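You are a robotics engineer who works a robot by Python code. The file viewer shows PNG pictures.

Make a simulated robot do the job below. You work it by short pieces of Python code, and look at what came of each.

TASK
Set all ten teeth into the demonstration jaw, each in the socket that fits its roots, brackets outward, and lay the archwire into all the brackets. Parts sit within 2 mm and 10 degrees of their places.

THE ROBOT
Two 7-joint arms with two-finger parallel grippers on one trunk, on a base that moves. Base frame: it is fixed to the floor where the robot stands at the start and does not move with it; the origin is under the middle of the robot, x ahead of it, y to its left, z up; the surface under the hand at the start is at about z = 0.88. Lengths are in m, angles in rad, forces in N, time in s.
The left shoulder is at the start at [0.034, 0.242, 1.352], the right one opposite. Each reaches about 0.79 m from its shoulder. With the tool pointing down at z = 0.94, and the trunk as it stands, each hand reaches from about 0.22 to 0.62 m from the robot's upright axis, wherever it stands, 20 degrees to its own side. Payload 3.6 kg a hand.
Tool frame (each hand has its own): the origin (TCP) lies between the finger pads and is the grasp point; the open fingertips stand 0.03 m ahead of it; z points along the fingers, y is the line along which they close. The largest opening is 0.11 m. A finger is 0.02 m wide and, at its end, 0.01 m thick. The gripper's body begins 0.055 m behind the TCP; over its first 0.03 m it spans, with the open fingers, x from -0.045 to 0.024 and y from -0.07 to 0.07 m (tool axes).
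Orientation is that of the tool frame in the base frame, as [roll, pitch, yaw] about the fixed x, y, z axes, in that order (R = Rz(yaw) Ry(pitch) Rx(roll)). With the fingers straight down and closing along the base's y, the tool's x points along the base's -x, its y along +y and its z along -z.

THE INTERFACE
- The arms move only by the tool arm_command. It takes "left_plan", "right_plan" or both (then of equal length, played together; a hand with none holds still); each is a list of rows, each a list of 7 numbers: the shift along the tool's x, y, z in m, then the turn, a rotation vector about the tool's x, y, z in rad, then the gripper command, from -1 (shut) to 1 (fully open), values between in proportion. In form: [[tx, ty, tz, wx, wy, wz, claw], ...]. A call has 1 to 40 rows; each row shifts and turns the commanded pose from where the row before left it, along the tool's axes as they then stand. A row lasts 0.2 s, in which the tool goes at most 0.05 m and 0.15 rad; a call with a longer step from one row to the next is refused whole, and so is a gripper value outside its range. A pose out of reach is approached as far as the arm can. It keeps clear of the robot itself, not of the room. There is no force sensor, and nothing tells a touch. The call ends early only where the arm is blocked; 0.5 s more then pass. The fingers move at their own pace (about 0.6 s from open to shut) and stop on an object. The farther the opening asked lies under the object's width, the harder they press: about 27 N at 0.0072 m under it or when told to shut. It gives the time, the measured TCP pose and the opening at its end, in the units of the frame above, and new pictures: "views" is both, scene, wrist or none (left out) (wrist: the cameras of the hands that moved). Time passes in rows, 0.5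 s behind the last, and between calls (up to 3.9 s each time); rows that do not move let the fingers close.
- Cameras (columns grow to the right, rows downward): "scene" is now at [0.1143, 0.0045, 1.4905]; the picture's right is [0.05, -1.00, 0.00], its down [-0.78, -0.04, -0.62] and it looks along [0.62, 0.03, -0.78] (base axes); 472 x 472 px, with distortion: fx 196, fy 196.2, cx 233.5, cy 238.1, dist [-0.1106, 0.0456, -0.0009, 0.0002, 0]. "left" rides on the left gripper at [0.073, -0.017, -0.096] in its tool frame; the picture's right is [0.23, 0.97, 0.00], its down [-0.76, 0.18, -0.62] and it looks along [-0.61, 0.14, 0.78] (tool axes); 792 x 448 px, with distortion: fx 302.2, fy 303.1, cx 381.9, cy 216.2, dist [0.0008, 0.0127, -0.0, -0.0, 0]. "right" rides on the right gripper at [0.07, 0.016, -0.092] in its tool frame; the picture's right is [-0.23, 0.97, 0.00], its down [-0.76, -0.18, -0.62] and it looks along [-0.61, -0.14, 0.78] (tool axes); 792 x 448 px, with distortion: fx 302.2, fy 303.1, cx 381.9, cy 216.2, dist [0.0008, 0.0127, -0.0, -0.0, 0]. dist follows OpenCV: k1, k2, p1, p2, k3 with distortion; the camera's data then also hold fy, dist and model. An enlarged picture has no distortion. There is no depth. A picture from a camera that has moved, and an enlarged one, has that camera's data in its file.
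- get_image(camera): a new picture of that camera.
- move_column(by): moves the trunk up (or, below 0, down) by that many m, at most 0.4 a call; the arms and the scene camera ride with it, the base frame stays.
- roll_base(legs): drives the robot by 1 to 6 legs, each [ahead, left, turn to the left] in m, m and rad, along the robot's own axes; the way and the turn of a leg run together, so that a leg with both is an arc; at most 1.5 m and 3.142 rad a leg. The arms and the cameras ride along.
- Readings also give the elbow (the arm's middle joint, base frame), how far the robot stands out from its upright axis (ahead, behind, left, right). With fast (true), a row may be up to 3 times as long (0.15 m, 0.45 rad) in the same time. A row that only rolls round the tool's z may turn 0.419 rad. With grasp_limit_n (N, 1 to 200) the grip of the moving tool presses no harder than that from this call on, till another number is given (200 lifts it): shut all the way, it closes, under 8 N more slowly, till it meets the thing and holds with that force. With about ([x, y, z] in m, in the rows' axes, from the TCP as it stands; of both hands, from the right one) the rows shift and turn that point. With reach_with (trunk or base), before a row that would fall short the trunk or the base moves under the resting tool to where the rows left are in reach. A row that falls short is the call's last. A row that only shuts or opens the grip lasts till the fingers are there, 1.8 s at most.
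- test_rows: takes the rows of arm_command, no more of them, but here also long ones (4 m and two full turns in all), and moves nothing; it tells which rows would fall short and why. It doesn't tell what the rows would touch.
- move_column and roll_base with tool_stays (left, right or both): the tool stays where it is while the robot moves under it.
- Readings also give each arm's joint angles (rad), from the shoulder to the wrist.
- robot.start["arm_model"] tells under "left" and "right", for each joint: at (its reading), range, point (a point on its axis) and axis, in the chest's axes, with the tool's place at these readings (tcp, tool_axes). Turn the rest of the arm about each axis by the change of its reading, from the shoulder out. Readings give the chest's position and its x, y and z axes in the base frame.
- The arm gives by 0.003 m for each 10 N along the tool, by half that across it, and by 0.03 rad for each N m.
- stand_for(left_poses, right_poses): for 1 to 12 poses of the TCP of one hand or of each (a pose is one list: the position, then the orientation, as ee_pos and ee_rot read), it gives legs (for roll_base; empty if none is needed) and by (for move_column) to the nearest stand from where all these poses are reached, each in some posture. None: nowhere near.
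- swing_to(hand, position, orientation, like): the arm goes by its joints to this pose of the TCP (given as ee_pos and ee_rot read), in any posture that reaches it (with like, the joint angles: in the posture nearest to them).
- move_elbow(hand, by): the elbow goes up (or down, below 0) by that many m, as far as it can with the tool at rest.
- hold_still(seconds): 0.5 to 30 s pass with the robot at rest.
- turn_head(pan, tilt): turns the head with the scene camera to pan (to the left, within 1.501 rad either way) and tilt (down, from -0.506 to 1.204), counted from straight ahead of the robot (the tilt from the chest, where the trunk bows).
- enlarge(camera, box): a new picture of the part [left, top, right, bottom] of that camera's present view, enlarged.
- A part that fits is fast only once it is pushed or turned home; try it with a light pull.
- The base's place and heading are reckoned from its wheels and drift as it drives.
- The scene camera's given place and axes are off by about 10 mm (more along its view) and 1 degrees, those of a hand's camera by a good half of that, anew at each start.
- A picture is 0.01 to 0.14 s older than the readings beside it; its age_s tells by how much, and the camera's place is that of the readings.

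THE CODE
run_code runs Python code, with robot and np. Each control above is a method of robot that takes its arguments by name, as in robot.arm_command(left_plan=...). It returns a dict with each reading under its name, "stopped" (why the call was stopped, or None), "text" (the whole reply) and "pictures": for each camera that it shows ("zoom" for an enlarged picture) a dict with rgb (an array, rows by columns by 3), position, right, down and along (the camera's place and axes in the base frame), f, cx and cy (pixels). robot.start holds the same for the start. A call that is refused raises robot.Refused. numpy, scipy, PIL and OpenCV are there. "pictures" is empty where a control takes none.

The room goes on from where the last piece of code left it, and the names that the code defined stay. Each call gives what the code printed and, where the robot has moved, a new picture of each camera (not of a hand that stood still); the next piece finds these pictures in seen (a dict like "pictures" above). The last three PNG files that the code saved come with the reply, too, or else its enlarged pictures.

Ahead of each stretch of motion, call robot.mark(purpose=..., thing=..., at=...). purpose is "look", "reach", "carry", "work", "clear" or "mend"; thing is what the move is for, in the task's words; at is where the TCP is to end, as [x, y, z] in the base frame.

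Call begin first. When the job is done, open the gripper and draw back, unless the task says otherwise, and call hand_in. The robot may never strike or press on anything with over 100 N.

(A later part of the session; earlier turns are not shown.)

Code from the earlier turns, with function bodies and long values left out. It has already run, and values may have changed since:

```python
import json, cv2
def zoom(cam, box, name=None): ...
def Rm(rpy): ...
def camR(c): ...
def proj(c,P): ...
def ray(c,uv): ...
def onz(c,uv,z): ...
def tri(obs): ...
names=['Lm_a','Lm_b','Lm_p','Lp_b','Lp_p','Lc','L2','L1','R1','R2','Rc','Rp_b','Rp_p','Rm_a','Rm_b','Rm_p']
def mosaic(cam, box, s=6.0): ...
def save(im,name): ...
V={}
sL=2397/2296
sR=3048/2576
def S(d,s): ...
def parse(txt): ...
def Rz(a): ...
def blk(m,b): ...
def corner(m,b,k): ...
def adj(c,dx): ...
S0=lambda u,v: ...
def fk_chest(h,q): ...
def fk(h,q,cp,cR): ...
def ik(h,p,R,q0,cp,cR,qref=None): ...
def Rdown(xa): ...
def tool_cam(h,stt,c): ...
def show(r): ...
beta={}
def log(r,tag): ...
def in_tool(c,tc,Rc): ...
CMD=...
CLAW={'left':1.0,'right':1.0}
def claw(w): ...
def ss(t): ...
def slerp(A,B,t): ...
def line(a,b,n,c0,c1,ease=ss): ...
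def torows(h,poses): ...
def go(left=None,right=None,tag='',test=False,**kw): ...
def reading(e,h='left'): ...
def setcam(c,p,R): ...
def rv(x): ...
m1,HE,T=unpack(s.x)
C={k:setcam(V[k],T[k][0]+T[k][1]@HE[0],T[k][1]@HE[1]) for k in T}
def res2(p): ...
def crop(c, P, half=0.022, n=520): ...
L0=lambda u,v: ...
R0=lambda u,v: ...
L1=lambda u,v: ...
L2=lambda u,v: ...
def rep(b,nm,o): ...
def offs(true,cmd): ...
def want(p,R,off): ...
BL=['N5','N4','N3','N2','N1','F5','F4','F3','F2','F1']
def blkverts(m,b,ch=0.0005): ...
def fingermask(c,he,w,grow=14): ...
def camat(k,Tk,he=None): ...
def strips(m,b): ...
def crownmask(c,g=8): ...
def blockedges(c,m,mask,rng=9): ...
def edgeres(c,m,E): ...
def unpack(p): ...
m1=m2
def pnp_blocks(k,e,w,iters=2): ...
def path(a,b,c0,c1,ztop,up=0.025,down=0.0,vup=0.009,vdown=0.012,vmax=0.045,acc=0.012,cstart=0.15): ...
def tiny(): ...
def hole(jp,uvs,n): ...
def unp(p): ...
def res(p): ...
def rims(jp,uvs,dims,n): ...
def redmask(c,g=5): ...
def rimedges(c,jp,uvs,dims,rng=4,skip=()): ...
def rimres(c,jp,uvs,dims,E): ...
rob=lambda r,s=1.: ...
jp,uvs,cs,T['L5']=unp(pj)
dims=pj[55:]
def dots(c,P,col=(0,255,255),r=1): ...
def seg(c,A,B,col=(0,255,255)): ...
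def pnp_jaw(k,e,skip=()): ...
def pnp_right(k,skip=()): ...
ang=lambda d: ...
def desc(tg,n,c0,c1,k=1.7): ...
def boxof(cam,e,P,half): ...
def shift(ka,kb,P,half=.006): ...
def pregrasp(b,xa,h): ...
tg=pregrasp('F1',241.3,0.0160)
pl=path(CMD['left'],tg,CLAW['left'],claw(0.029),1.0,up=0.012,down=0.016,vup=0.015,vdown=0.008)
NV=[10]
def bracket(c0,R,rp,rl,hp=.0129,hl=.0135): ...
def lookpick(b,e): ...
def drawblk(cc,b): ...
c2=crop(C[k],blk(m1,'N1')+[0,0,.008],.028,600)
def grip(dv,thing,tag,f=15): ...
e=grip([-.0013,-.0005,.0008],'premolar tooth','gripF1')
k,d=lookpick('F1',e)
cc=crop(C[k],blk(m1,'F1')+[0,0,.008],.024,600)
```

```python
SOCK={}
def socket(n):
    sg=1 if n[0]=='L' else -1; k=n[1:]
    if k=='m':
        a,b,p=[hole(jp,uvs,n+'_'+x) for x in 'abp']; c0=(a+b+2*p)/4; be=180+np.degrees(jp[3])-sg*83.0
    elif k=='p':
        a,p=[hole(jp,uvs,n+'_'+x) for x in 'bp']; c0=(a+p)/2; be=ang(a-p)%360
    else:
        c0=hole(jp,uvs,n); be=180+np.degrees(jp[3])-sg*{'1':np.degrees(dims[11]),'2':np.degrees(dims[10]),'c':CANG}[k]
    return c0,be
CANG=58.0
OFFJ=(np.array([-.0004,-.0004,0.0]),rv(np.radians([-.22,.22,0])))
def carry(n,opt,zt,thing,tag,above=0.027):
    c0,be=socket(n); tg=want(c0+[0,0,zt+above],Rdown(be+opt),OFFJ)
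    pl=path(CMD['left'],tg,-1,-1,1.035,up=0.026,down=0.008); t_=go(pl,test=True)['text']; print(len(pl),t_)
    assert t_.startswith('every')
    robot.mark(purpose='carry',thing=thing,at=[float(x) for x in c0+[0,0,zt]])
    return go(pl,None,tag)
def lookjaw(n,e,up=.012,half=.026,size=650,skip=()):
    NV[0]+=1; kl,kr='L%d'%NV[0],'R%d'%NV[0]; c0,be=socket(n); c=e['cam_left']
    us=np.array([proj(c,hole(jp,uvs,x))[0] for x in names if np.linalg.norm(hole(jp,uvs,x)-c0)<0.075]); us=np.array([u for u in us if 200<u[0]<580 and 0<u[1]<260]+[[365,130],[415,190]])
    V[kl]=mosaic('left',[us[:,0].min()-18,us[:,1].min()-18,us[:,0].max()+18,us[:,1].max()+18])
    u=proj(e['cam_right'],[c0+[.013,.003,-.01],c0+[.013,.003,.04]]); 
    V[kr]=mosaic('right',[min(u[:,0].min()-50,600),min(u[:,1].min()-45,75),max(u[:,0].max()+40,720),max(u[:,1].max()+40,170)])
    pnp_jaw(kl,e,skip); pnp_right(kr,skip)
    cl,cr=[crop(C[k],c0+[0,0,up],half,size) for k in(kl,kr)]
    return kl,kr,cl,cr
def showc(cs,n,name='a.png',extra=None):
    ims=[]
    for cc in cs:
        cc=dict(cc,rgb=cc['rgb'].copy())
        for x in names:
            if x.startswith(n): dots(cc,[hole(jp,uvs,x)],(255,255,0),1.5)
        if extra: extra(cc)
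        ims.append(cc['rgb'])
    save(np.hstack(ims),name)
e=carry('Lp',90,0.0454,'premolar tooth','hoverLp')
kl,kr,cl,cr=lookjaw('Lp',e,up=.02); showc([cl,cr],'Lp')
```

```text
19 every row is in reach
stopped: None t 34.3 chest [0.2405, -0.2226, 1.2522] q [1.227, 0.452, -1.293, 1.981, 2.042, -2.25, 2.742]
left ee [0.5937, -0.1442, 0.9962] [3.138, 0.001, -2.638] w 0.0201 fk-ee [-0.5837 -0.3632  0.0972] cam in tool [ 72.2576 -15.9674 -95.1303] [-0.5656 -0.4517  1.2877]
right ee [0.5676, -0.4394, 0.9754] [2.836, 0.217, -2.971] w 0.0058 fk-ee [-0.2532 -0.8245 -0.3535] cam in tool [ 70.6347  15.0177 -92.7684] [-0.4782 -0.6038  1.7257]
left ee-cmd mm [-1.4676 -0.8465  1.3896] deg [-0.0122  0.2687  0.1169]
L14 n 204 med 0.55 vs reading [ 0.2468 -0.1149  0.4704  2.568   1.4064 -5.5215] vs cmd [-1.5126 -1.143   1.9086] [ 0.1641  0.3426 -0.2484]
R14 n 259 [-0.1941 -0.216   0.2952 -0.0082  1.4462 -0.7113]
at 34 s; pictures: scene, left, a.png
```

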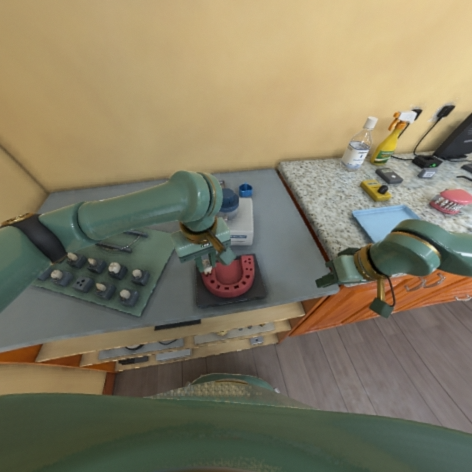

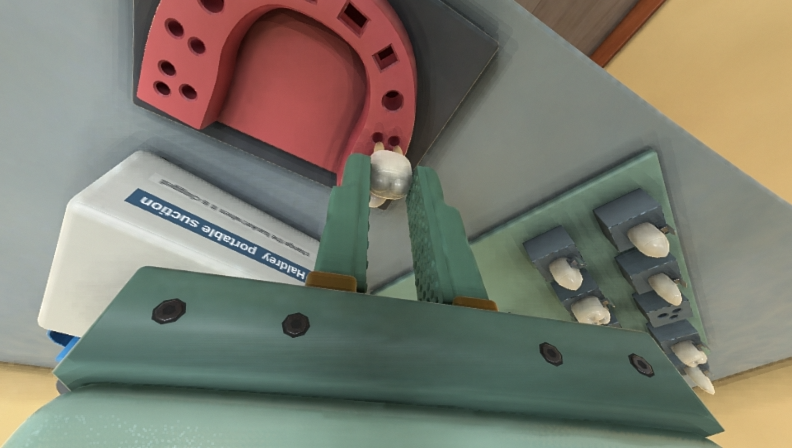

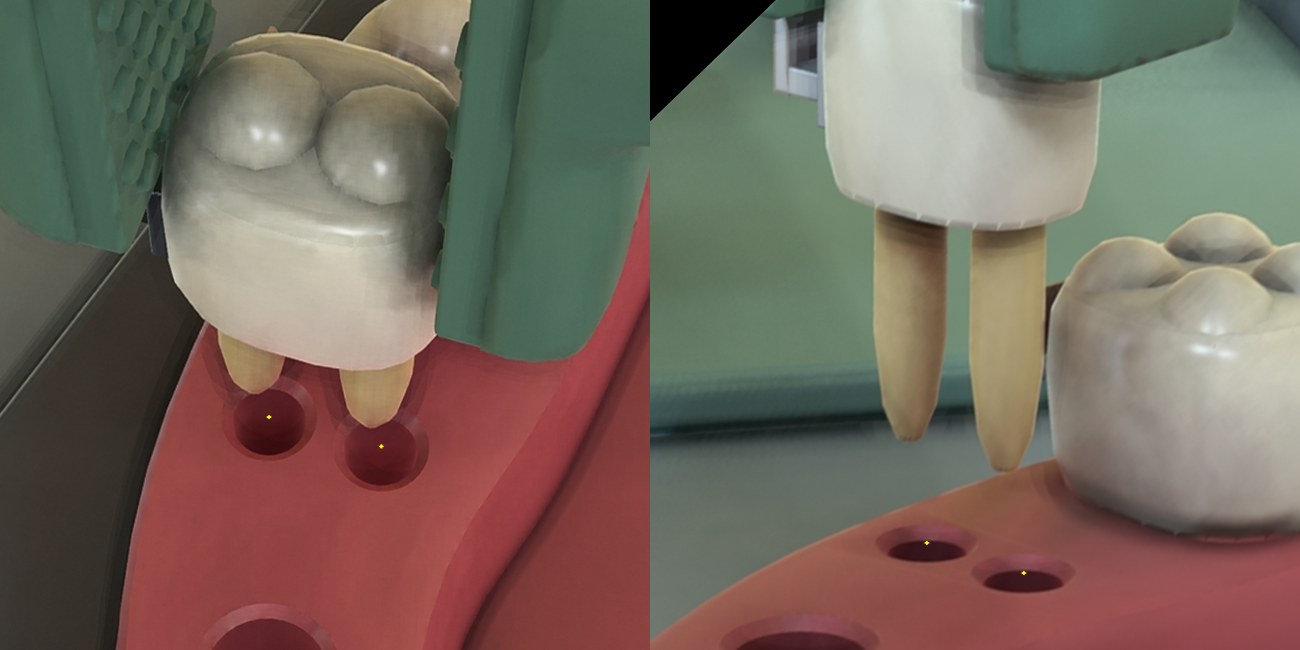

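```python
def meas(cl,cr,pairs,hs):
    out=[]
    for a,b in pairs:
        P,e_=tri([(cl,a),(cr,b)]); out.append(P); print('err',e_[0]*2e3)
    out=np.array(out); H=np.array([hole(jp,uvs,n) for n in hs]); print('tip-hole',(out-H)*1e3)
    return out,H
tips,H=meas(cl,cr,[((253,380),(258,436)),((372,415),(352,466))],['Lp_b','Lp_p'])
dy=ang(H[0]-H[1])-ang(tips[0]-tips[1]); print(dy,np.linalg.norm(tips[0]-tips[1]),np.linalg.norm(H[0]-H[1]))
tipT=(tips-T[kl][0])@T[kl][1]; print(tipT*1e3)
def aim(kl,tipT,Hc,dyaw,depth,Rw=None):
    Rw=Rz(np.radians(dyaw))@T[kl][1] if Rw is None else Rw
    tg=want(Hc+[0,0,-depth]-Rw@tipT,Rw,offs(T[kl],CMD['left'])); print('move',(tg[0]-CMD['left'][0])*1e3); return tg
tg=aim(kl,tipT.mean(0),H.mean(0),np.clip(dy,-2,2),0.001)
e=go(desc(tg,3,-1,-1,k=1.5),None,'tipLp')
kl,kr,cl,cr=lookjaw('Lp',e,up=.010,half=.02,size=500)
tp=tipT@T[kl][1].T+T[kl][0]; print((tp-H)*1e3)
showc([cl,cr],'Lp',extra=lambda cc:[seg(cc,t_,t_+[0,0,.02]) for t_ in tp])
```

```text
err 0.008060399749179508
err 0.20056486029812143
tip-hole [[-1.5755 -0.0468  9.5142]
 [-1.9293 -0.4024  9.5952]]
2.628510734443509 0.010493253100107045 0.010340258242202447
[[ 0.1849  5.5535 64.8326]
 [ 0.6205 -4.9296 64.6791]]
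move [  1.7699   0.2522 -10.5573]
stopped: None t 35.2 chest [0.2404, -0.2226, 1.2522] q [1.203, 0.45, -1.297, 1.965, 1.997, -2.231, 2.747]
left ee [0.5951, -0.1451, 0.9844] [3.138, 0.004, -2.606] w 0.0201 fk-ee [0.557  0.4509 1.2761] cam in tool [ 69.3842 -15.1246 -94.2332] [-0.5683 -0.4489  1.2859]
right ee [0.5676, -0.4394, 0.9753] [2.836, 0.217, -2.971] w 0.0058 fk-ee [-0.3288 -0.8245 -0.2184] cam in tool [ 70.6347  15.0177 -92.7684] [-0.4782 -0.6039  1.7258]
left ee-cmd mm [-1.8375 -1.9988  0.1469] deg [ 0.0786  0.1149 -0.0494]
L15 n 160 med 0.55 vs reading [ 0.4923  0.9374  0.6888  3.0272  1.2819 -4.6122] vs cmd [-1.0667 -0.8359  1.4737] [ 0.2568  0.1428 -0.2674]
R15 n 226 [-0.2156 -0.3677  0.1639  0.4348  1.3102 -0.7498]
[[ 0.6878  0.5069 -1.4766]
 [ 0.6562  0.3163 -1.3941]]
at 35 s; pictures: scene, left, a.png
```

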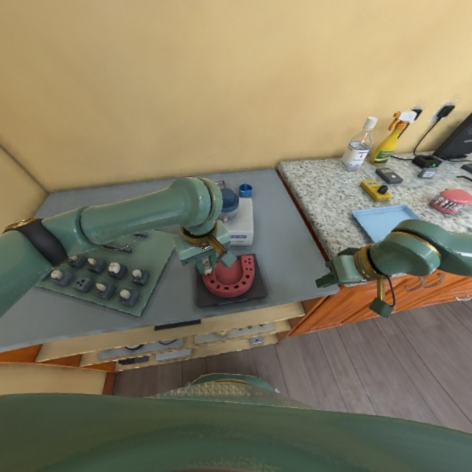

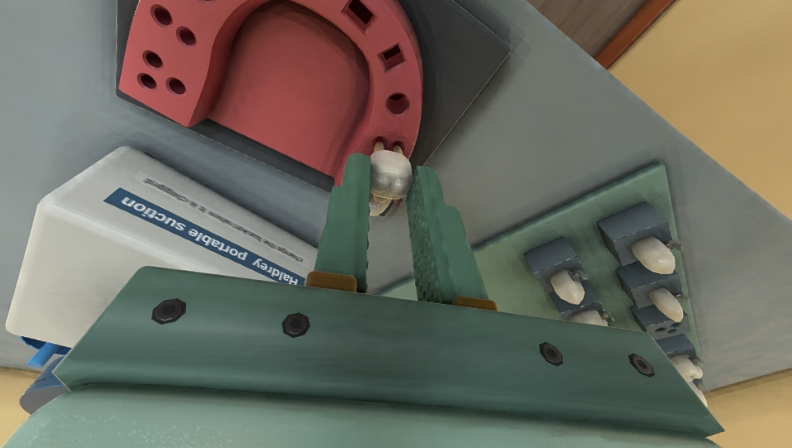

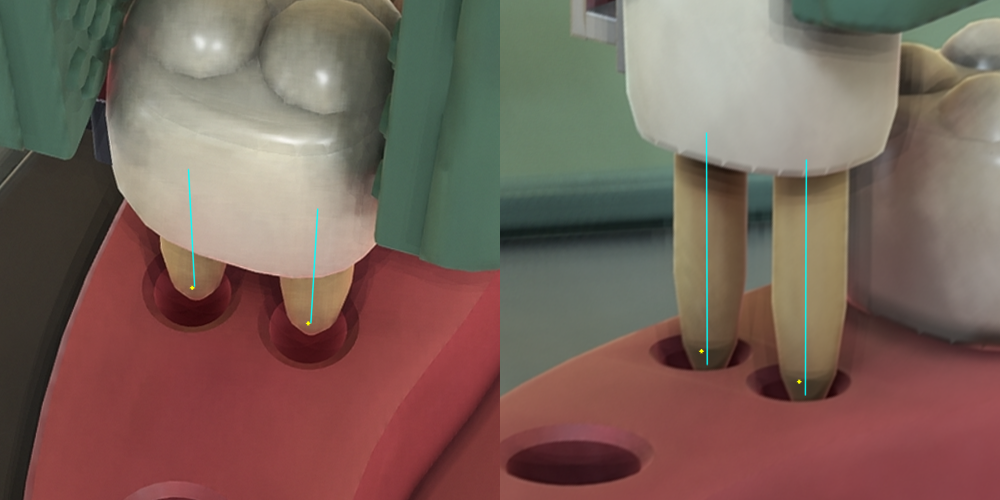

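```python
p,R=CMD['left']; tg=(p+[-0.0007,-0.00035,-0.0192],R)
e=go(desc(tg,6,-1,-1,k=3),None,'inLp')
kl,kr,cl,cr=lookjaw('Lp',e,up=.010,half=.02,size=500)
tp=tipT@T[kl][1].T+T[kl][0]; print((tp-H)*1e3,(T[kl][0][2]-jp[2])*1e3)
showc([cl,cr],'xx')
```

```text
stopped: None t 36.6 chest [0.2401, -0.2227, 1.2522] q [1.152, 0.449, -1.297, 1.95, 1.929, -2.206, 2.707]
left ee [0.5959, -0.1437, 0.9668] [3.14, 0.004, -2.606] w 0.0201 fk-ee [-1.3242 -1.0095  0.1827] cam in tool [ 71.6736 -16.6266 -94.8141] [-0.5674 -0.4499  1.2859]
right ee [0.5674, -0.4395, 0.9754] [2.836, 0.217, -2.971] w 0.0058 fk-ee [-0.4017 -0.8351 -0.2727] cam in tool [ 70.731   15.0403 -92.7835] [-0.4785 -0.604   1.7256]
left ee-cmd mm [-0.3375 -0.2488  1.7469] deg [-0.0199  0.0564 -0.0499]
L16 n 135 med 0.54 vs reading [ 0.4708  0.5271  0.135   4.0807  1.7036 -4.3086] vs cmd [-0.5288 -0.2264  1.9732] [ 0.2148  0.1794 -0.2898]
R16 n 193 [-0.1156 -0.4986  0.0286  0.8451  1.3018 -0.3589]
[[  0.4859   0.723  -20.1844]
 [  0.4507   0.5305 -20.0979]] 44.61593776405359
at 37 s; pictures: scene, left, a.png
```

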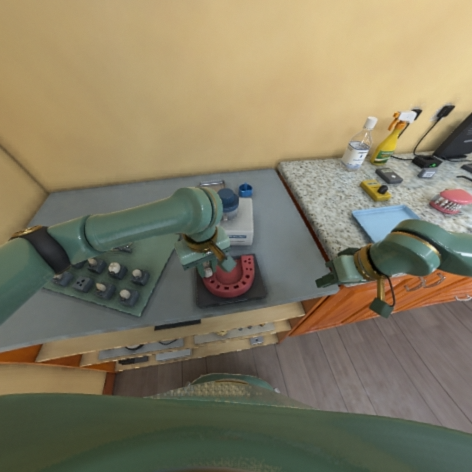

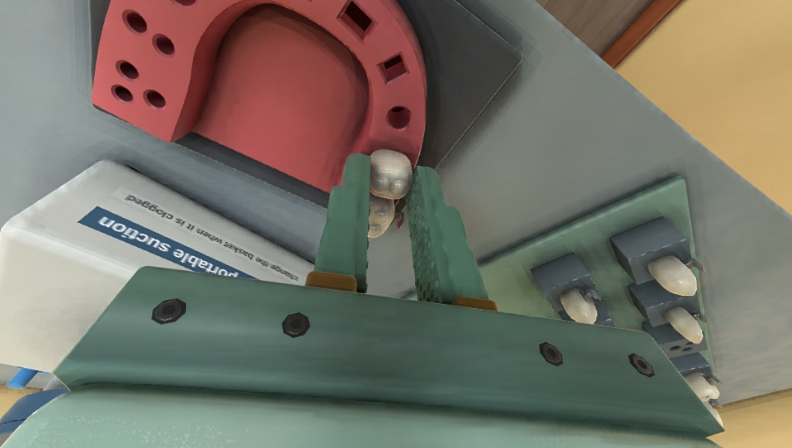

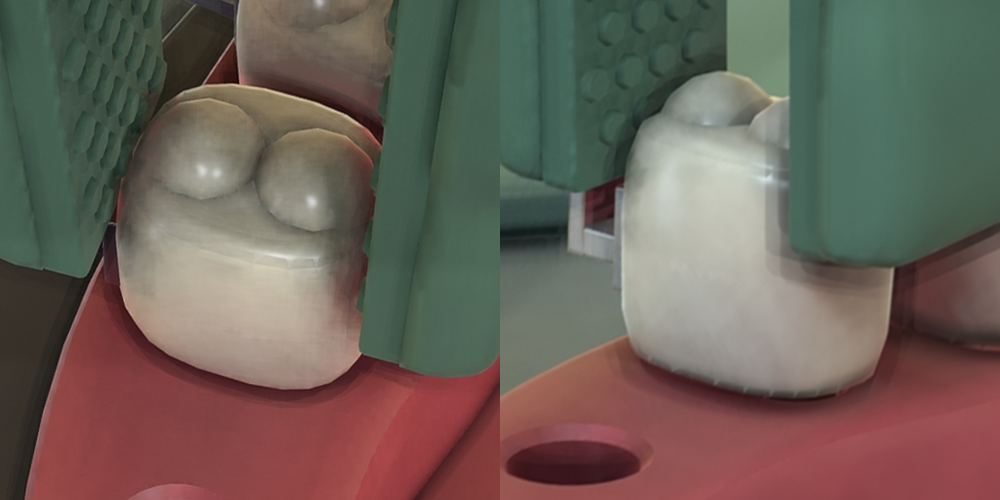

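```python
V['L16m']=mosaic('left',[530,215,730,400]); C['L16m']=camat('L16m',T[kl])
ims=[]
for b in['N5','F5','N4']:
    cc=crop(C['L16m'],blk(m1,b)+[0,0,.012],.02,500); c0=blk(m1,b); u=Rz(np.radians(beta[b]))[:,0]
    for h in[0,.005,.010,.0145,.02,.025]: dots(cc,[c0+[0,0,h]+u*s_ for s_ in(-.008,-.004,0,.004,.008)],r=1.2)
    drawblk(cc,b); ims.append(cc['rgb']); print(b,np.degrees(np.arcsin(-cc['along'][2])),ang(cc['along']),beta[b])
save(np.hstack(ims),'a.png')
```

```text
N5 27.231576832977108 94.16417070503186 166.97743698238244
F5 27.940059083958285 80.64541205246127 194.2029161178172
N4 21.94871368381355 91.0837441829633 161.6064900483305
at 37 s; pictures: a.png
```

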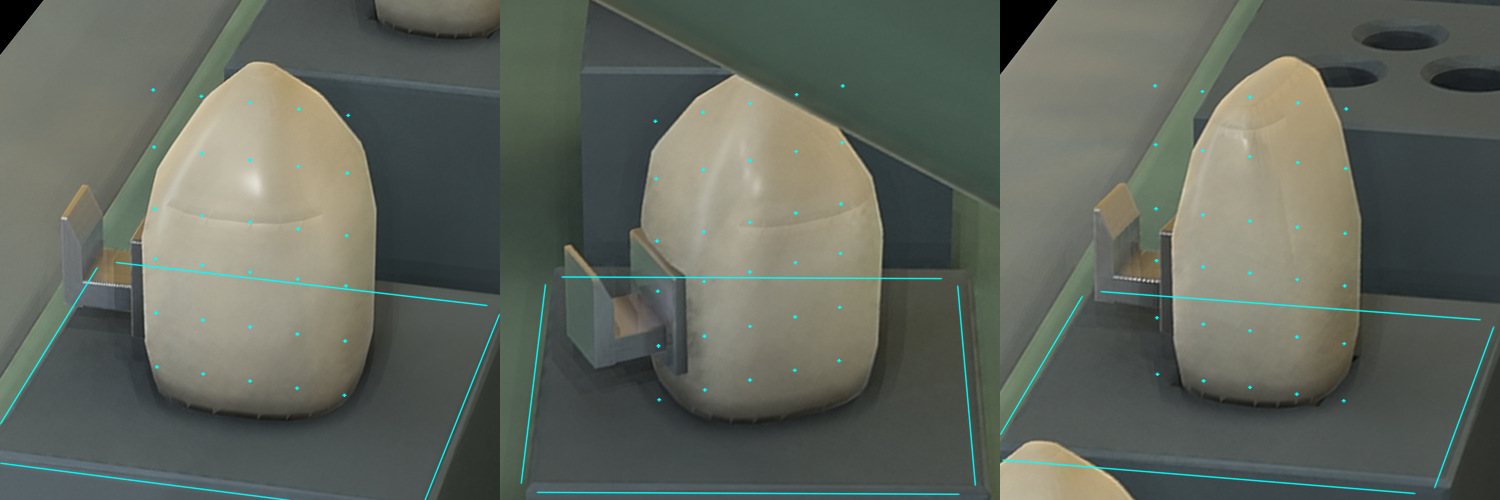

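```python
OFFM=(np.array([-.0007,-.0006,-.0006]),rv(np.radians([-.1,.1,.0])))
def release_and_reach(wopen,b,xa,wnext,thing_old,thing,tag,h=0.0158,ztop=1.0):
    p,R=CMD['left']; w=claw(wopen); tg=pregrasp(b,xa,h)
    pl=path((p,R),tg,w,claw(wnext),ztop,up=0.014,down=0.018,vup=0.015,vdown=0.008); t_=go(pl,test=True)['text']; print(len(pl),t_); assert t_.startswith('every')
    robot.mark(purpose='clear',thing=thing_old,at=[float(x) for x in p+[0,0,.015]])
    r=robot.arm_command(left_plan=[[0,0,0,0,0,0,w]]); CLAW['left']=w; print('opened',r['left_width'],r['stopped']); assert r['left_width']>wopen-0.002
    robot.mark(purpose='reach',thing=thing,at=[float(x) for x in tg[0]])
    return go(pl,None,tag)
RB={'c':(.0093,.0158),'2':(.0069,.0135),'1':(.0077,.0140),'p':(.0110,.0177),'m':(.0137,.0201)}
KIND={'N5':'c','F5':'c','N4':'2','F3':'2','N1':'1','F2':'1','N2':'p','F1':'p','N3':'m','F4':'m'}
def showpick(k,b,be):
    cc=crop(C[k],blk(m1,b)+[0,0,.008],.026,650); dots(cc,bracket(blk(m1,b),Rz(np.radians(be)),*RB[KIND[b]]),r=1.6); drawblk(cc,b); return cc
e=release_and_reach(0.027,'N5',168.5-90,0.026,'premolar tooth','canine tooth','atN5')
k,d=lookpick('N5',e); cc=showpick(k,'N5',168.5); save(cc['rgb'],'a.png')
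```

```text
22 every row is in reach
opened 0.0275 None
stopped: None t 42.0 chest [0.2402, -0.2225, 1.2527] q [0.374, 0.977, -0.48, 2.347, 1.944, -2.367, 0.042]
left ee [0.5229, 0.0631, 0.9585] [3.14, 0.003, 1.374] w 0.0274 fk-ee [ 0.395  -0.4165  0.6286] cam in tool [ 73.4078 -14.848  -94.1444] [-0.5684 -0.451   1.2862]
right ee [0.5676, -0.4393, 0.9754] [2.836, 0.217, -2.971] w 0.0058 fk-ee [-0.6686 -0.9911 -0.9635] cam in tool [ 70.6513  14.9248 -92.8015] [-0.4782 -0.604   1.7256]
left ee-cmd mm [-1.314  -0.3407  0.187 ] deg [-0.2867  0.0443  0.2243]
L17 n 39 med 0.54 vs reading [ 0.4992 -0.1487  0.1956 -0.6065  0.8453 -0.4638] vs cmd [-0.6173 -0.6976  0.6969] [-0.2954  0.067   0.2479]
L17 block in tool [ 0.2321 -0.1582 47.0982] tool y angle 348.7491281594701
at 42 s; pictures: scene, left, a.png
```

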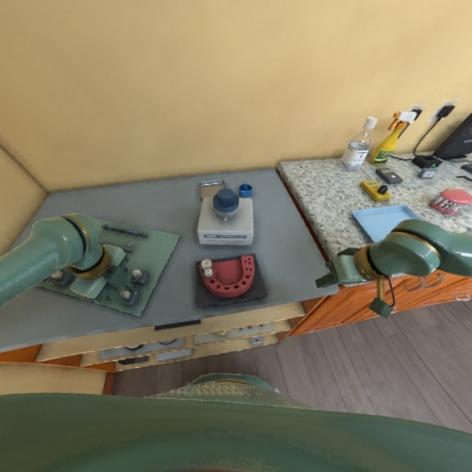

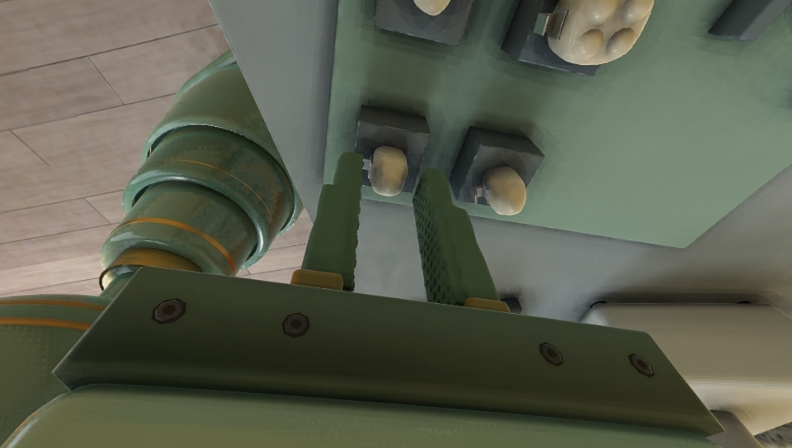

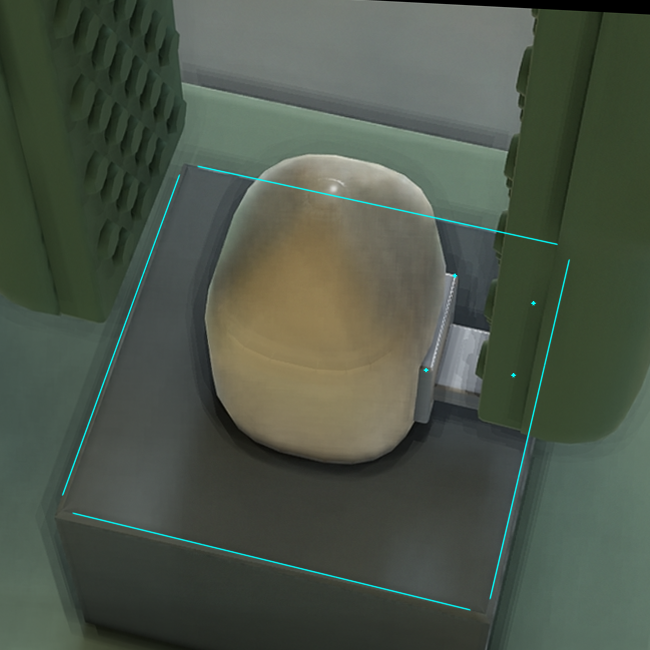

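```python
def grip(dv,thing,tag,f=15):
    p,R=CMD['left']; q=p+R@np.array(dv)
    robot.mark(purpose='reach',thing=thing,at=[float(x) for x in q])
    return go([(q,R,CLAW['left']),(q,R,CLAW['left']-0.02),(q,R,-1)],None,tag,grasp_limit_n=f)
e=grip([.0002,-.0001,.0028],'canine tooth','gripN5')
k,d=lookpick('N5',e); cc=showpick(k,'N5',168.5); save(cc['rgb'],'a.png')
```

```text
stopped: None t 43.7 chest [0.2399, -0.2226, 1.2525] q [0.375, 0.976, -0.485, 2.344, 1.941, -2.365, 0.038]
left ee [0.5241, 0.0622, 0.9577] [-3.139, 0.002, 1.374] w 0.0154 fk-ee [-1.1186  0.1647  0.1047] cam in tool [ 74.1919 -18.9461 -93.2998] [-0.5679 -0.4492  1.2876]
right ee [0.5673, -0.4395, 0.9753] [2.836, 0.217, -2.971] w 0.0058 fk-ee [-0.5948 -0.8419 -1.0021] cam in tool [ 70.6347  15.0177 -92.7684] [-0.4784 -0.6039  1.7257]
left ee-cmd mm [-0.0608 -1.4615  2.1867] deg [-0.1832  0.2681  0.2243]
L18 n 41 med 0.53 vs reading [ 0.283   0.2315 -0.0372 -1.3711 -0.2882  0.8555] vs cmd [-0.3371 -1.1477  2.2019] [-0.2652  0.1841  0.2484]
L18 block in tool [ 0.4032 -0.3275 45.802 ] tool y angle 348.74853114112966
at 44 s; pictures: scene, left, a.png
```

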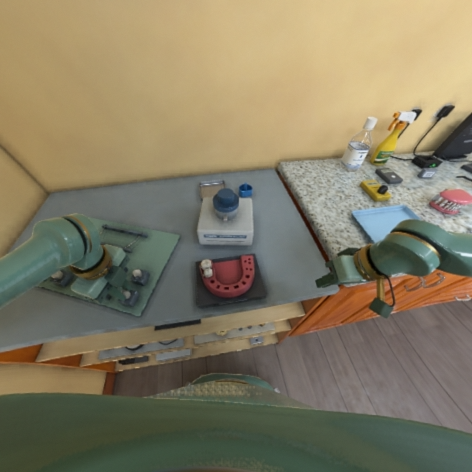

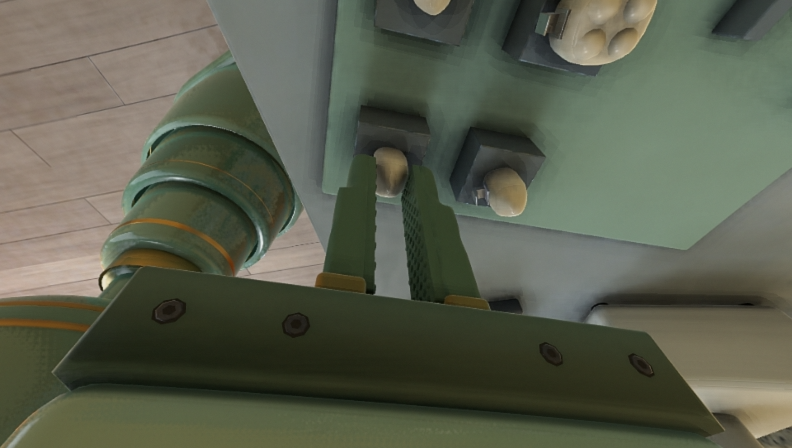

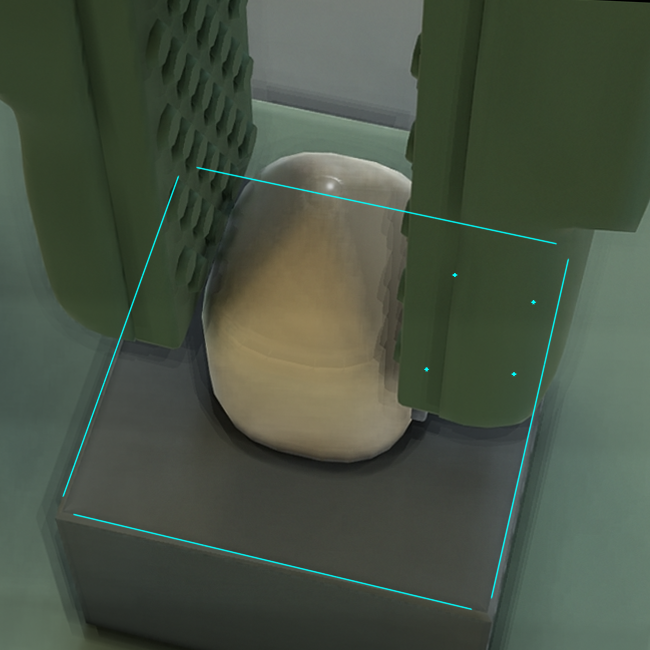

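```python
def ortho(c,c0,yaw,ext,res,z):
    u=np.arange(ext[0],ext[1],res); v=np.arange(ext[2],ext[3],res); U,Vv=np.meshgrid(u,v,indexing='ij')
    P=np.c_[U.ravel(),Vv.ravel(),np.zeros(U.size)]@Rz(yaw).T+np.r_[c0[:2],z]; uv=proj(c,P).astype(np.float32).reshape(*U.shape,2)
    return cv2.remap(c['rgb'],uv[...,0],uv[...,1],cv2.INTER_LINEAR)
print(tri([L0(1114,1418),R0(1808,954)]))
for z in[.900,.903,.906]:
    print(z,onz(C['L0'],(np.array([(1114,1418),(543,1255)])+.5)*sL-.5,z),onz(C['R0'],(np.array([(1808,954)])+.5)*sR-.5,z))
# bar tops
print(tri([L0(1200,1182),R0(1903,736)]),tri([L0(1200,1157),R0(1880,714)]),tri([L0(1188,1214),R0(1887,758)]))
wc=blk(m1,'F3')+Rz(m1[3])@[0.04,-0.03,0]
o0=ortho(C['L0'],wc,m1[3],(-.02,.13,-.1,.1),.0002,.902); o1=ortho(C['L1'],wc,m1[3],(-.02,.13,-.1,.1),.0002,.902); o2=ortho(C['R0'],wc,m1[3],(-.02,.13,-.1,.1),.0002,.902)
save(np.hstack([o0,(o0*.34+o1*.33+o2*.33).astype(np.uint8)]),'a.png')
```

```text
(array([0.7769, 0.2486, 0.9012]), [np.float64(1.9043439300005797e-05), np.float64(1.9043439299915015e-05)])
0.9 [[0.778  0.2487 0.9   ]
 [0.7519 0.0982 0.9   ]] [[0.7779 0.2495 0.9   ]]
0.903 [[0.775  0.2484 0.903 ]
 [0.7492 0.0992 0.903 ]] [[0.7753 0.2471 0.903 ]]
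0.906 [[0.772  0.2481 0.906 ]
 [0.7464 0.1002 0.906 ]] [[0.7727 0.2447 0.906 ]]
(array([0.6966, 0.2562, 0.8981]), [np.float64(0.0015238253828733289), np.float64(0.001523825382873317)]) (array([0.695 , 0.2557, 0.888 ]), [np.float64(0.0004567099371159517), np.float64(0.00045670993711594975)]) (array([0.7059, 0.2551, 0.8974]), [np.float64(8.681638450871571e-05), np.float64(8.681638450876234e-05)])
at 44 s; pictures: a.png
```

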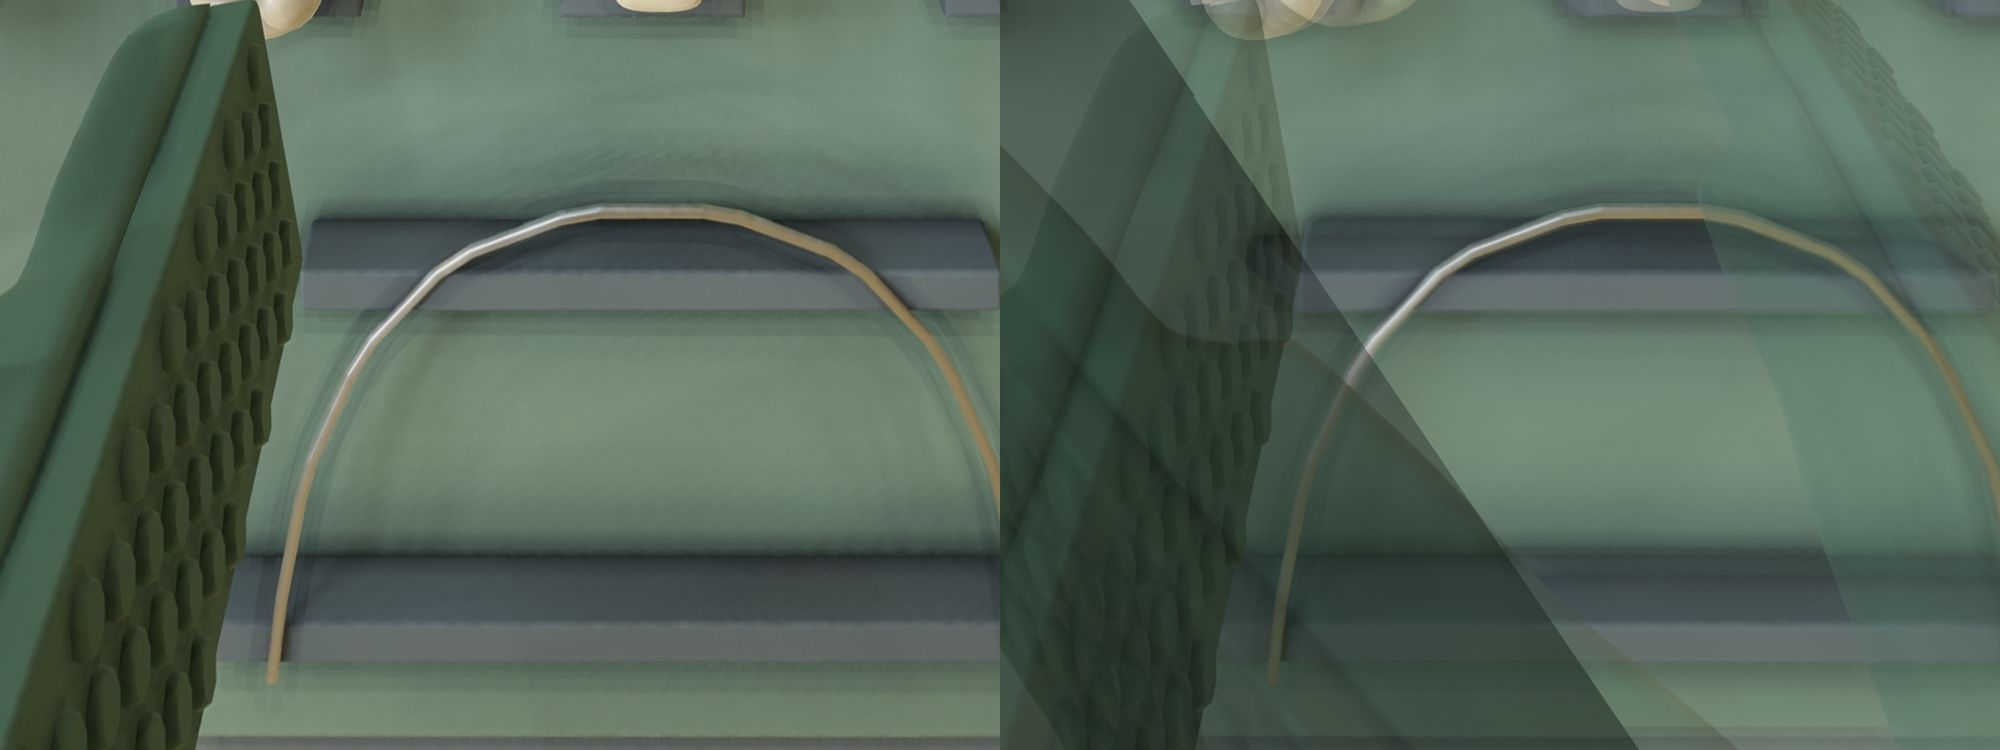

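```python
CANG=57.0
OFFJ=(np.array([-.0007,-.0006,0.0012]),rv(np.radians([0,.22,0])))
e=carry('Lc',-90,0.0458,'canine tooth','hoverLc',above=0.028)
kl,kr,cl,cr=lookjaw('Lc',e,up=.022,half=.028); showc([cl,cr],'Lc')
```

```text
13 every row is in reach
stopped: None t 46.7 chest [0.2403, -0.2226, 1.2522] q [1.138, 0.396, -1.22, 2.023, 2.086, -2.409, 0.042]
left ee [0.5756, -0.1577, 0.9952] [3.14, -0.004, 0.796] w 0.0 fk-ee [ 0.077  -0.275   1.2103] cam in tool [ 75.2434 -17.4402 -95.4277] [-0.5669 -0.4521  1.2883]
right ee [0.5676, -0.4396, 0.9754] [2.836, 0.217, -2.971] w 0.0058 fk-ee [-0.426  -0.6106 -0.3051] cam in tool [ 70.6563  14.9883 -92.6753] [-0.4785 -0.6042  1.7259]
left ee-cmd mm [-0.6106 -2.3015  0.1896] deg [ 0.1002 -0.0055 -0.0586]
L19 n 92 med 0.23 vs reading [ 0.179   0.1288  0.531  -1.3234  2.6748 -4.3323] vs cmd [-0.3931 -2.3102  1.3258] [ 0.0325  0.1405 -0.3206]
R19 n 198 [-0.0193 -0.3383  0.0849  0.8124  0.8488 -0.5589]
at 47 s; pictures: scene, left, a.png
```

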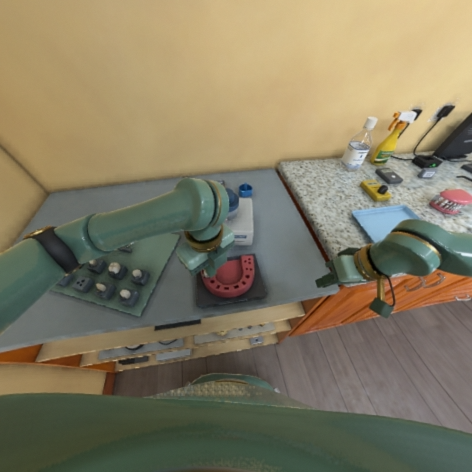

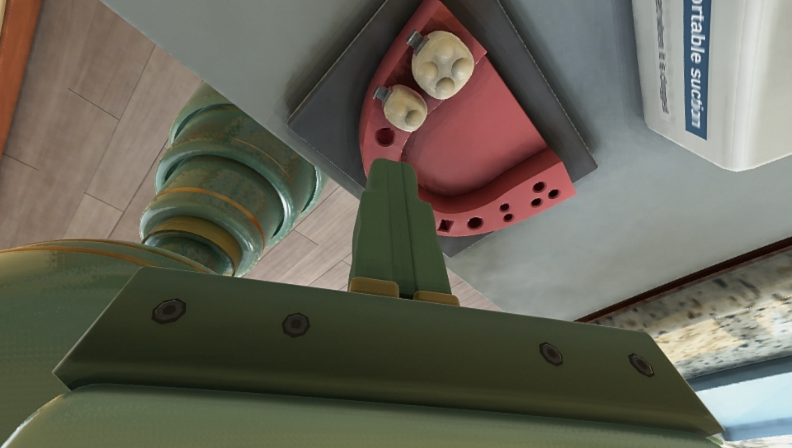

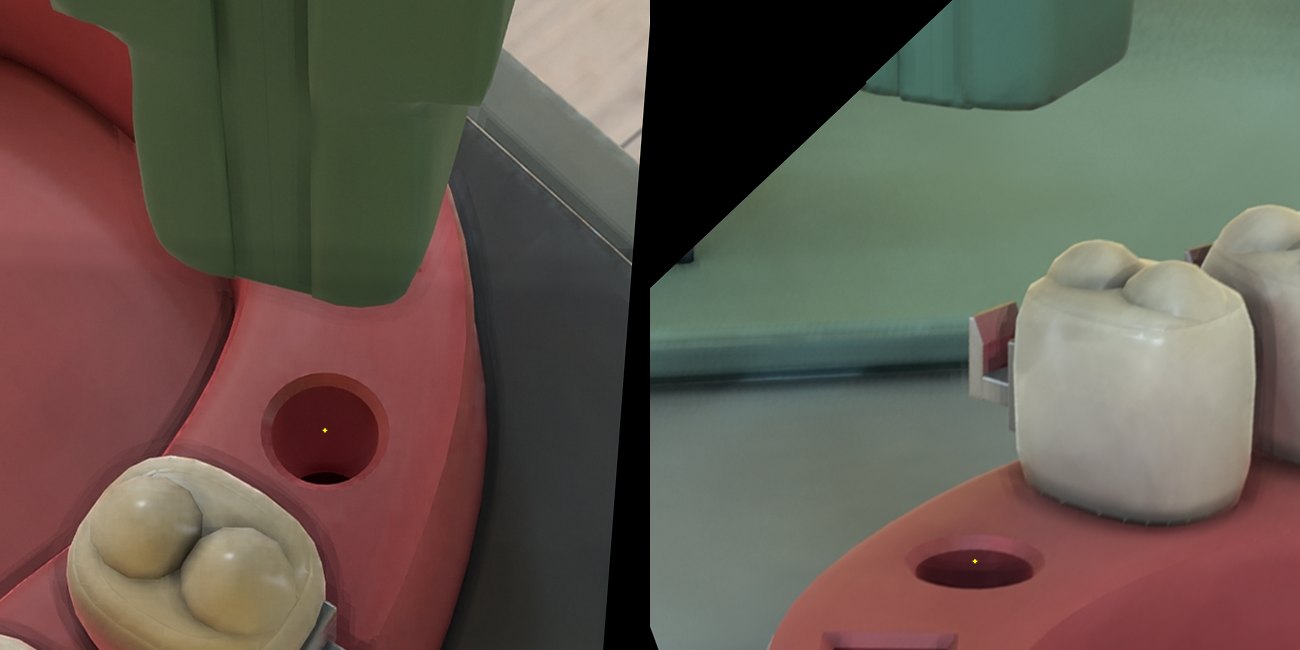

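```python
z=mosaic('scene',[85,250,165,325]); z2=zoom('scene',[20,210,280,340]); save(z,'a.png'); save(z2,'b.png')
```

```text
at 47 s; pictures: a.png, b.png
```

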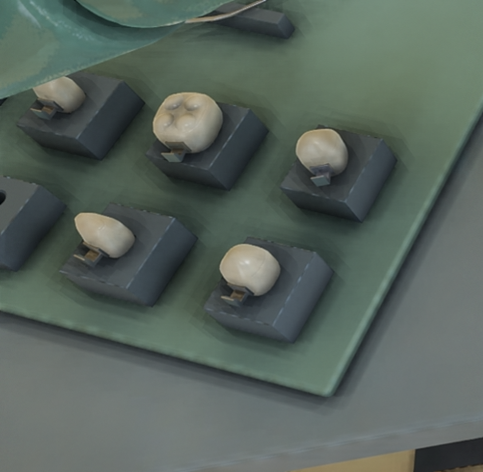

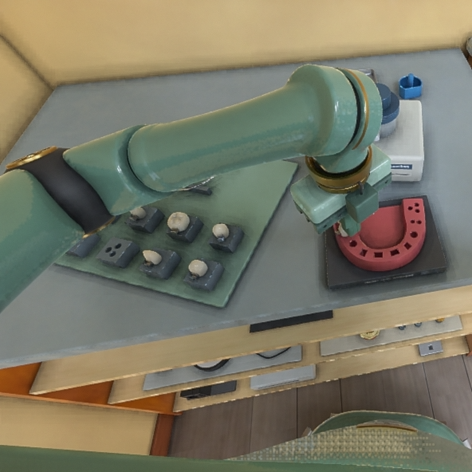

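```python
HALF={'c':.0087,'2':.0063,'1':.0070}
def gcenter(b,be): 
    kd=KIND[b]; return blk(m1,b)+Rz(np.radians(be))[:,0]*((RB[kd][1]-HALF[kd])/2 if kd in HALF else 0)
tg=want(gcenter('N5',168.5)+[0,0,0.0085+0.03],Rdown(78.5),OFFM)
pl=path(CMD['left'],tg,-1,claw(0.034),1.005,up=0.0,down=0.024,vup=0.015,vdown=0.009,cstart=0.0); print(len(pl),go(pl,test=True)['text'])
robot.mark(purpose='mend',thing='canine tooth',at=[float(x) for x in tg[0]])
e=go(pl,None,'atN5b')
k,d=lookpick('N5',e); cc=showpick(k,'N5',168.5); save(cc['rgb'],'a.png'); print(T[k][1].T@(gcenter('N5',168.5)-T[k][0])*1e3)
```

```text
12 every row is in reach
stopped: None t 49.5 chest [0.2394, -0.2226, 1.254] q [0.707, 1.185, -0.939, 2.349, 1.778, -1.939, -0.099]
left ee [0.5199, 0.0634, 0.9524] [3.141, 0.002, 1.368] w 0.0337 fk-ee [-1.2473  0.1241  0.6177] cam in tool [ 75.2428 -16.8835 -95.6607] [-0.5677 -0.449   1.2879]
right ee [0.5676, -0.4393, 0.9754] [2.836, 0.217, -2.971] w 0.0058 fk-ee [-0.9645 -0.5559  0.3102] cam in tool [ 70.6347  15.0177 -92.7684] [-0.4783 -0.6038  1.7256]
left ee-cmd mm [-0.8353 -0.7484  1.387 ] deg [-0.219   0.0898 -0.1195]
L20 n 37 med 0.57 vs reading [ 1.0961  0.2551 -0.0533 -0.7117  0.7142 -1.7994] vs cmd [-0.3628 -0.4313  1.6425] [-0.2635  0.0904 -0.2167]
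L20 block in tool [-0.1073  3.2237 40.7443] tool y angle 348.28367676950256
[-0.1207 -0.3262 40.7417]
at 50 s; pictures: scene, left, a.png
```

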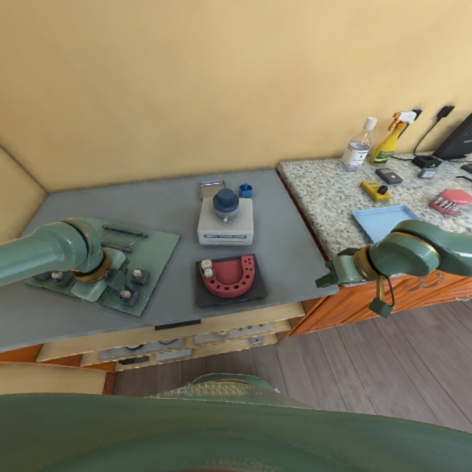

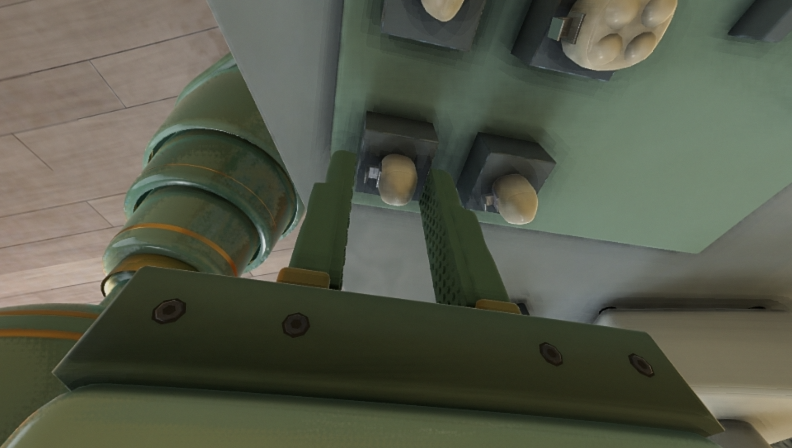

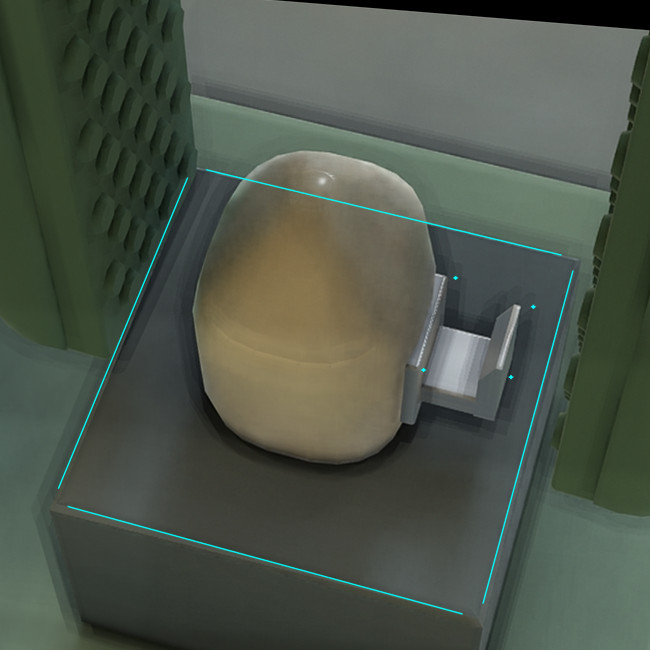

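```python
def grip(dv,thing,tag,f=15,purpose='reach'):
    p,R=CMD['left']; q=p+R@np.array(dv)
    robot.mark(purpose=purpose,thing=thing,at=[float(x) for x in q])
    return go([(q,R,CLAW['left']),(q,R,CLAW['left']-0.02),(q,R,-1)],None,tag,grasp_limit_n=f)
e=grip([0,.0003,.0035],'canine tooth','gripN5b',f=10,purpose='mend')
k,d=lookpick('N5',e); cc=showpick(k,'N5',168.5); save(cc['rgb'],'a.png')
```

```text
stopped: None t 52.3 chest [0.2394, -0.2227, 1.254] q [0.696, 1.182, -0.942, 2.346, 1.759, -1.93, -0.105]
left ee [0.5182, 0.0629, 0.9476] [3.141, 0.002, 1.368] w 0.0237 fk-ee [-0.0982  0.2452  1.3882] cam in tool [ 75.4191 -17.022  -95.3611] [-0.5669 -0.4502  1.2884]
right ee [0.5676, -0.4394, 0.9754] [2.836, 0.217, -2.971] w 0.0058 fk-ee [-0.9645 -0.591   0.3102] cam in tool [ 70.731   15.0403 -92.7835] [-0.4783 -0.604   1.7257]
left ee-cmd mm [-2.8354 -1.1947  0.0865] deg [-0.219   0.0898 -0.1195]
L21 n 35 med 0.6 vs reading [ 1.337   0.2602 -0.0964 -0.8118  0.9176 -0.394 ] vs cmd [-1.5475 -0.812   0.6842] [-0.2416  0.0677 -0.1683]
L21 block in tool [ 0.4651  3.9941 36.287 ] tool y angle 348.3295391403465
at 52 s; pictures: scene, left, a.png
```

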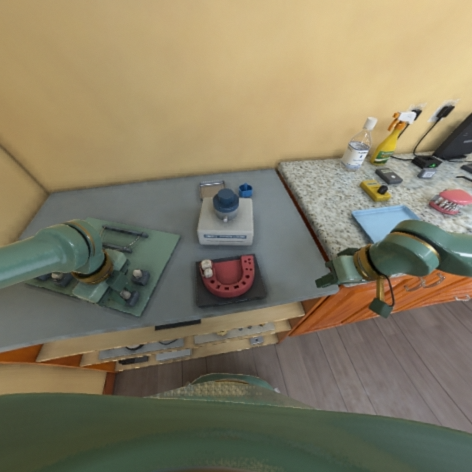

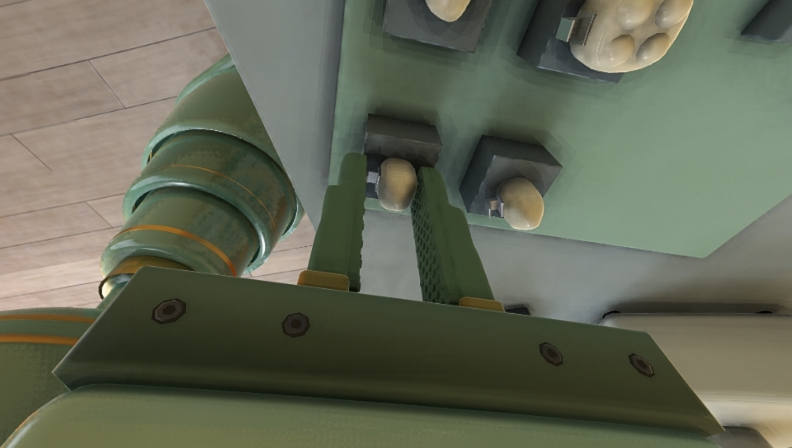

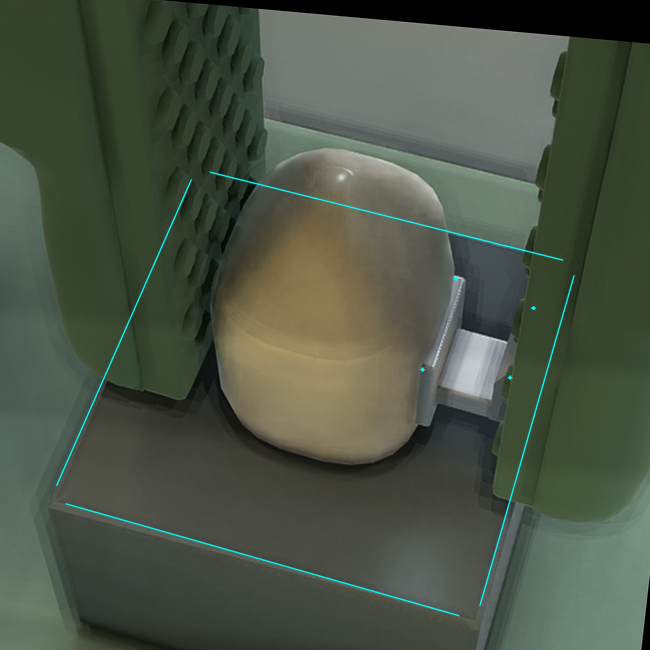

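```python
def carry(n,opt,inh,thing,tag,above=0.027,ztop=1.028):
    c0,be=socket(n); R=Rdown(be+opt); tg=want(c0+[0,0,above]-R@np.array(inh),R,OFFJ)
    pl=path(CMD['left'],tg,-1,-1,ztop,up=0.027,down=0.008); t_=go(pl,test=True)['text']; print(len(pl),t_)
    assert t_.startswith('every')
    robot.mark(purpose='carry',thing=thing,at=[float(x) for x in c0-R@np.array(inh)])
    return go(pl,None,tag)
OFFJ=(np.array([-.0007,-.0012,0.0012]),rv(np.radians([0,.2,-.1])))
e=carry('Lc',-90,[.0005,.0033,.0363],'canine tooth','hoverLc',above=0.028)
kl,kr,cl,cr=lookjaw('Lc',e,up=.024,half=.03); showc([cl,cr],'Lc')
```

```text
13 every row is in reach
stopped: None t 55.8 chest [0.2407, -0.2223, 1.2525] q [1.089, 0.408, -1.201, 2.044, 2.054, -2.419, 0.044]
left ee [0.5717, -0.1543, 0.9862] [3.134, 0.001, 0.802] w 0.0237 fk-ee [-0.2558  0.284   1.5198] cam in tool [ 74.4613 -17.2841 -94.1085] [-0.5666 -0.4501  1.2867]
right ee [0.5676, -0.4395, 0.9753] [2.836, 0.217, -2.971] w 0.0058 fk-ee [-0.0284 -0.1321  0.1165] cam in tool [ 70.6347  15.0177 -92.7684] [-0.4783 -0.6038  1.7258]
left ee-cmd mm [-1.8008 -1.45    0.6896] deg [-0.3446 -0.0723  0.1848]
L22 n 36 med 0.13 vs reading [ 0.0705 -0.5077 -0.5096  1.9974  2.3357 -0.1751] vs cmd [-1.8582 -1.8157  0.9399] [-0.2154  0.0244  0.2254]
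R22 n 202 [ 0.0033 -0.4118  0.0384  0.5245  1.1842 -0.459 ]
at 56 s; pictures: scene, left, a.png
```

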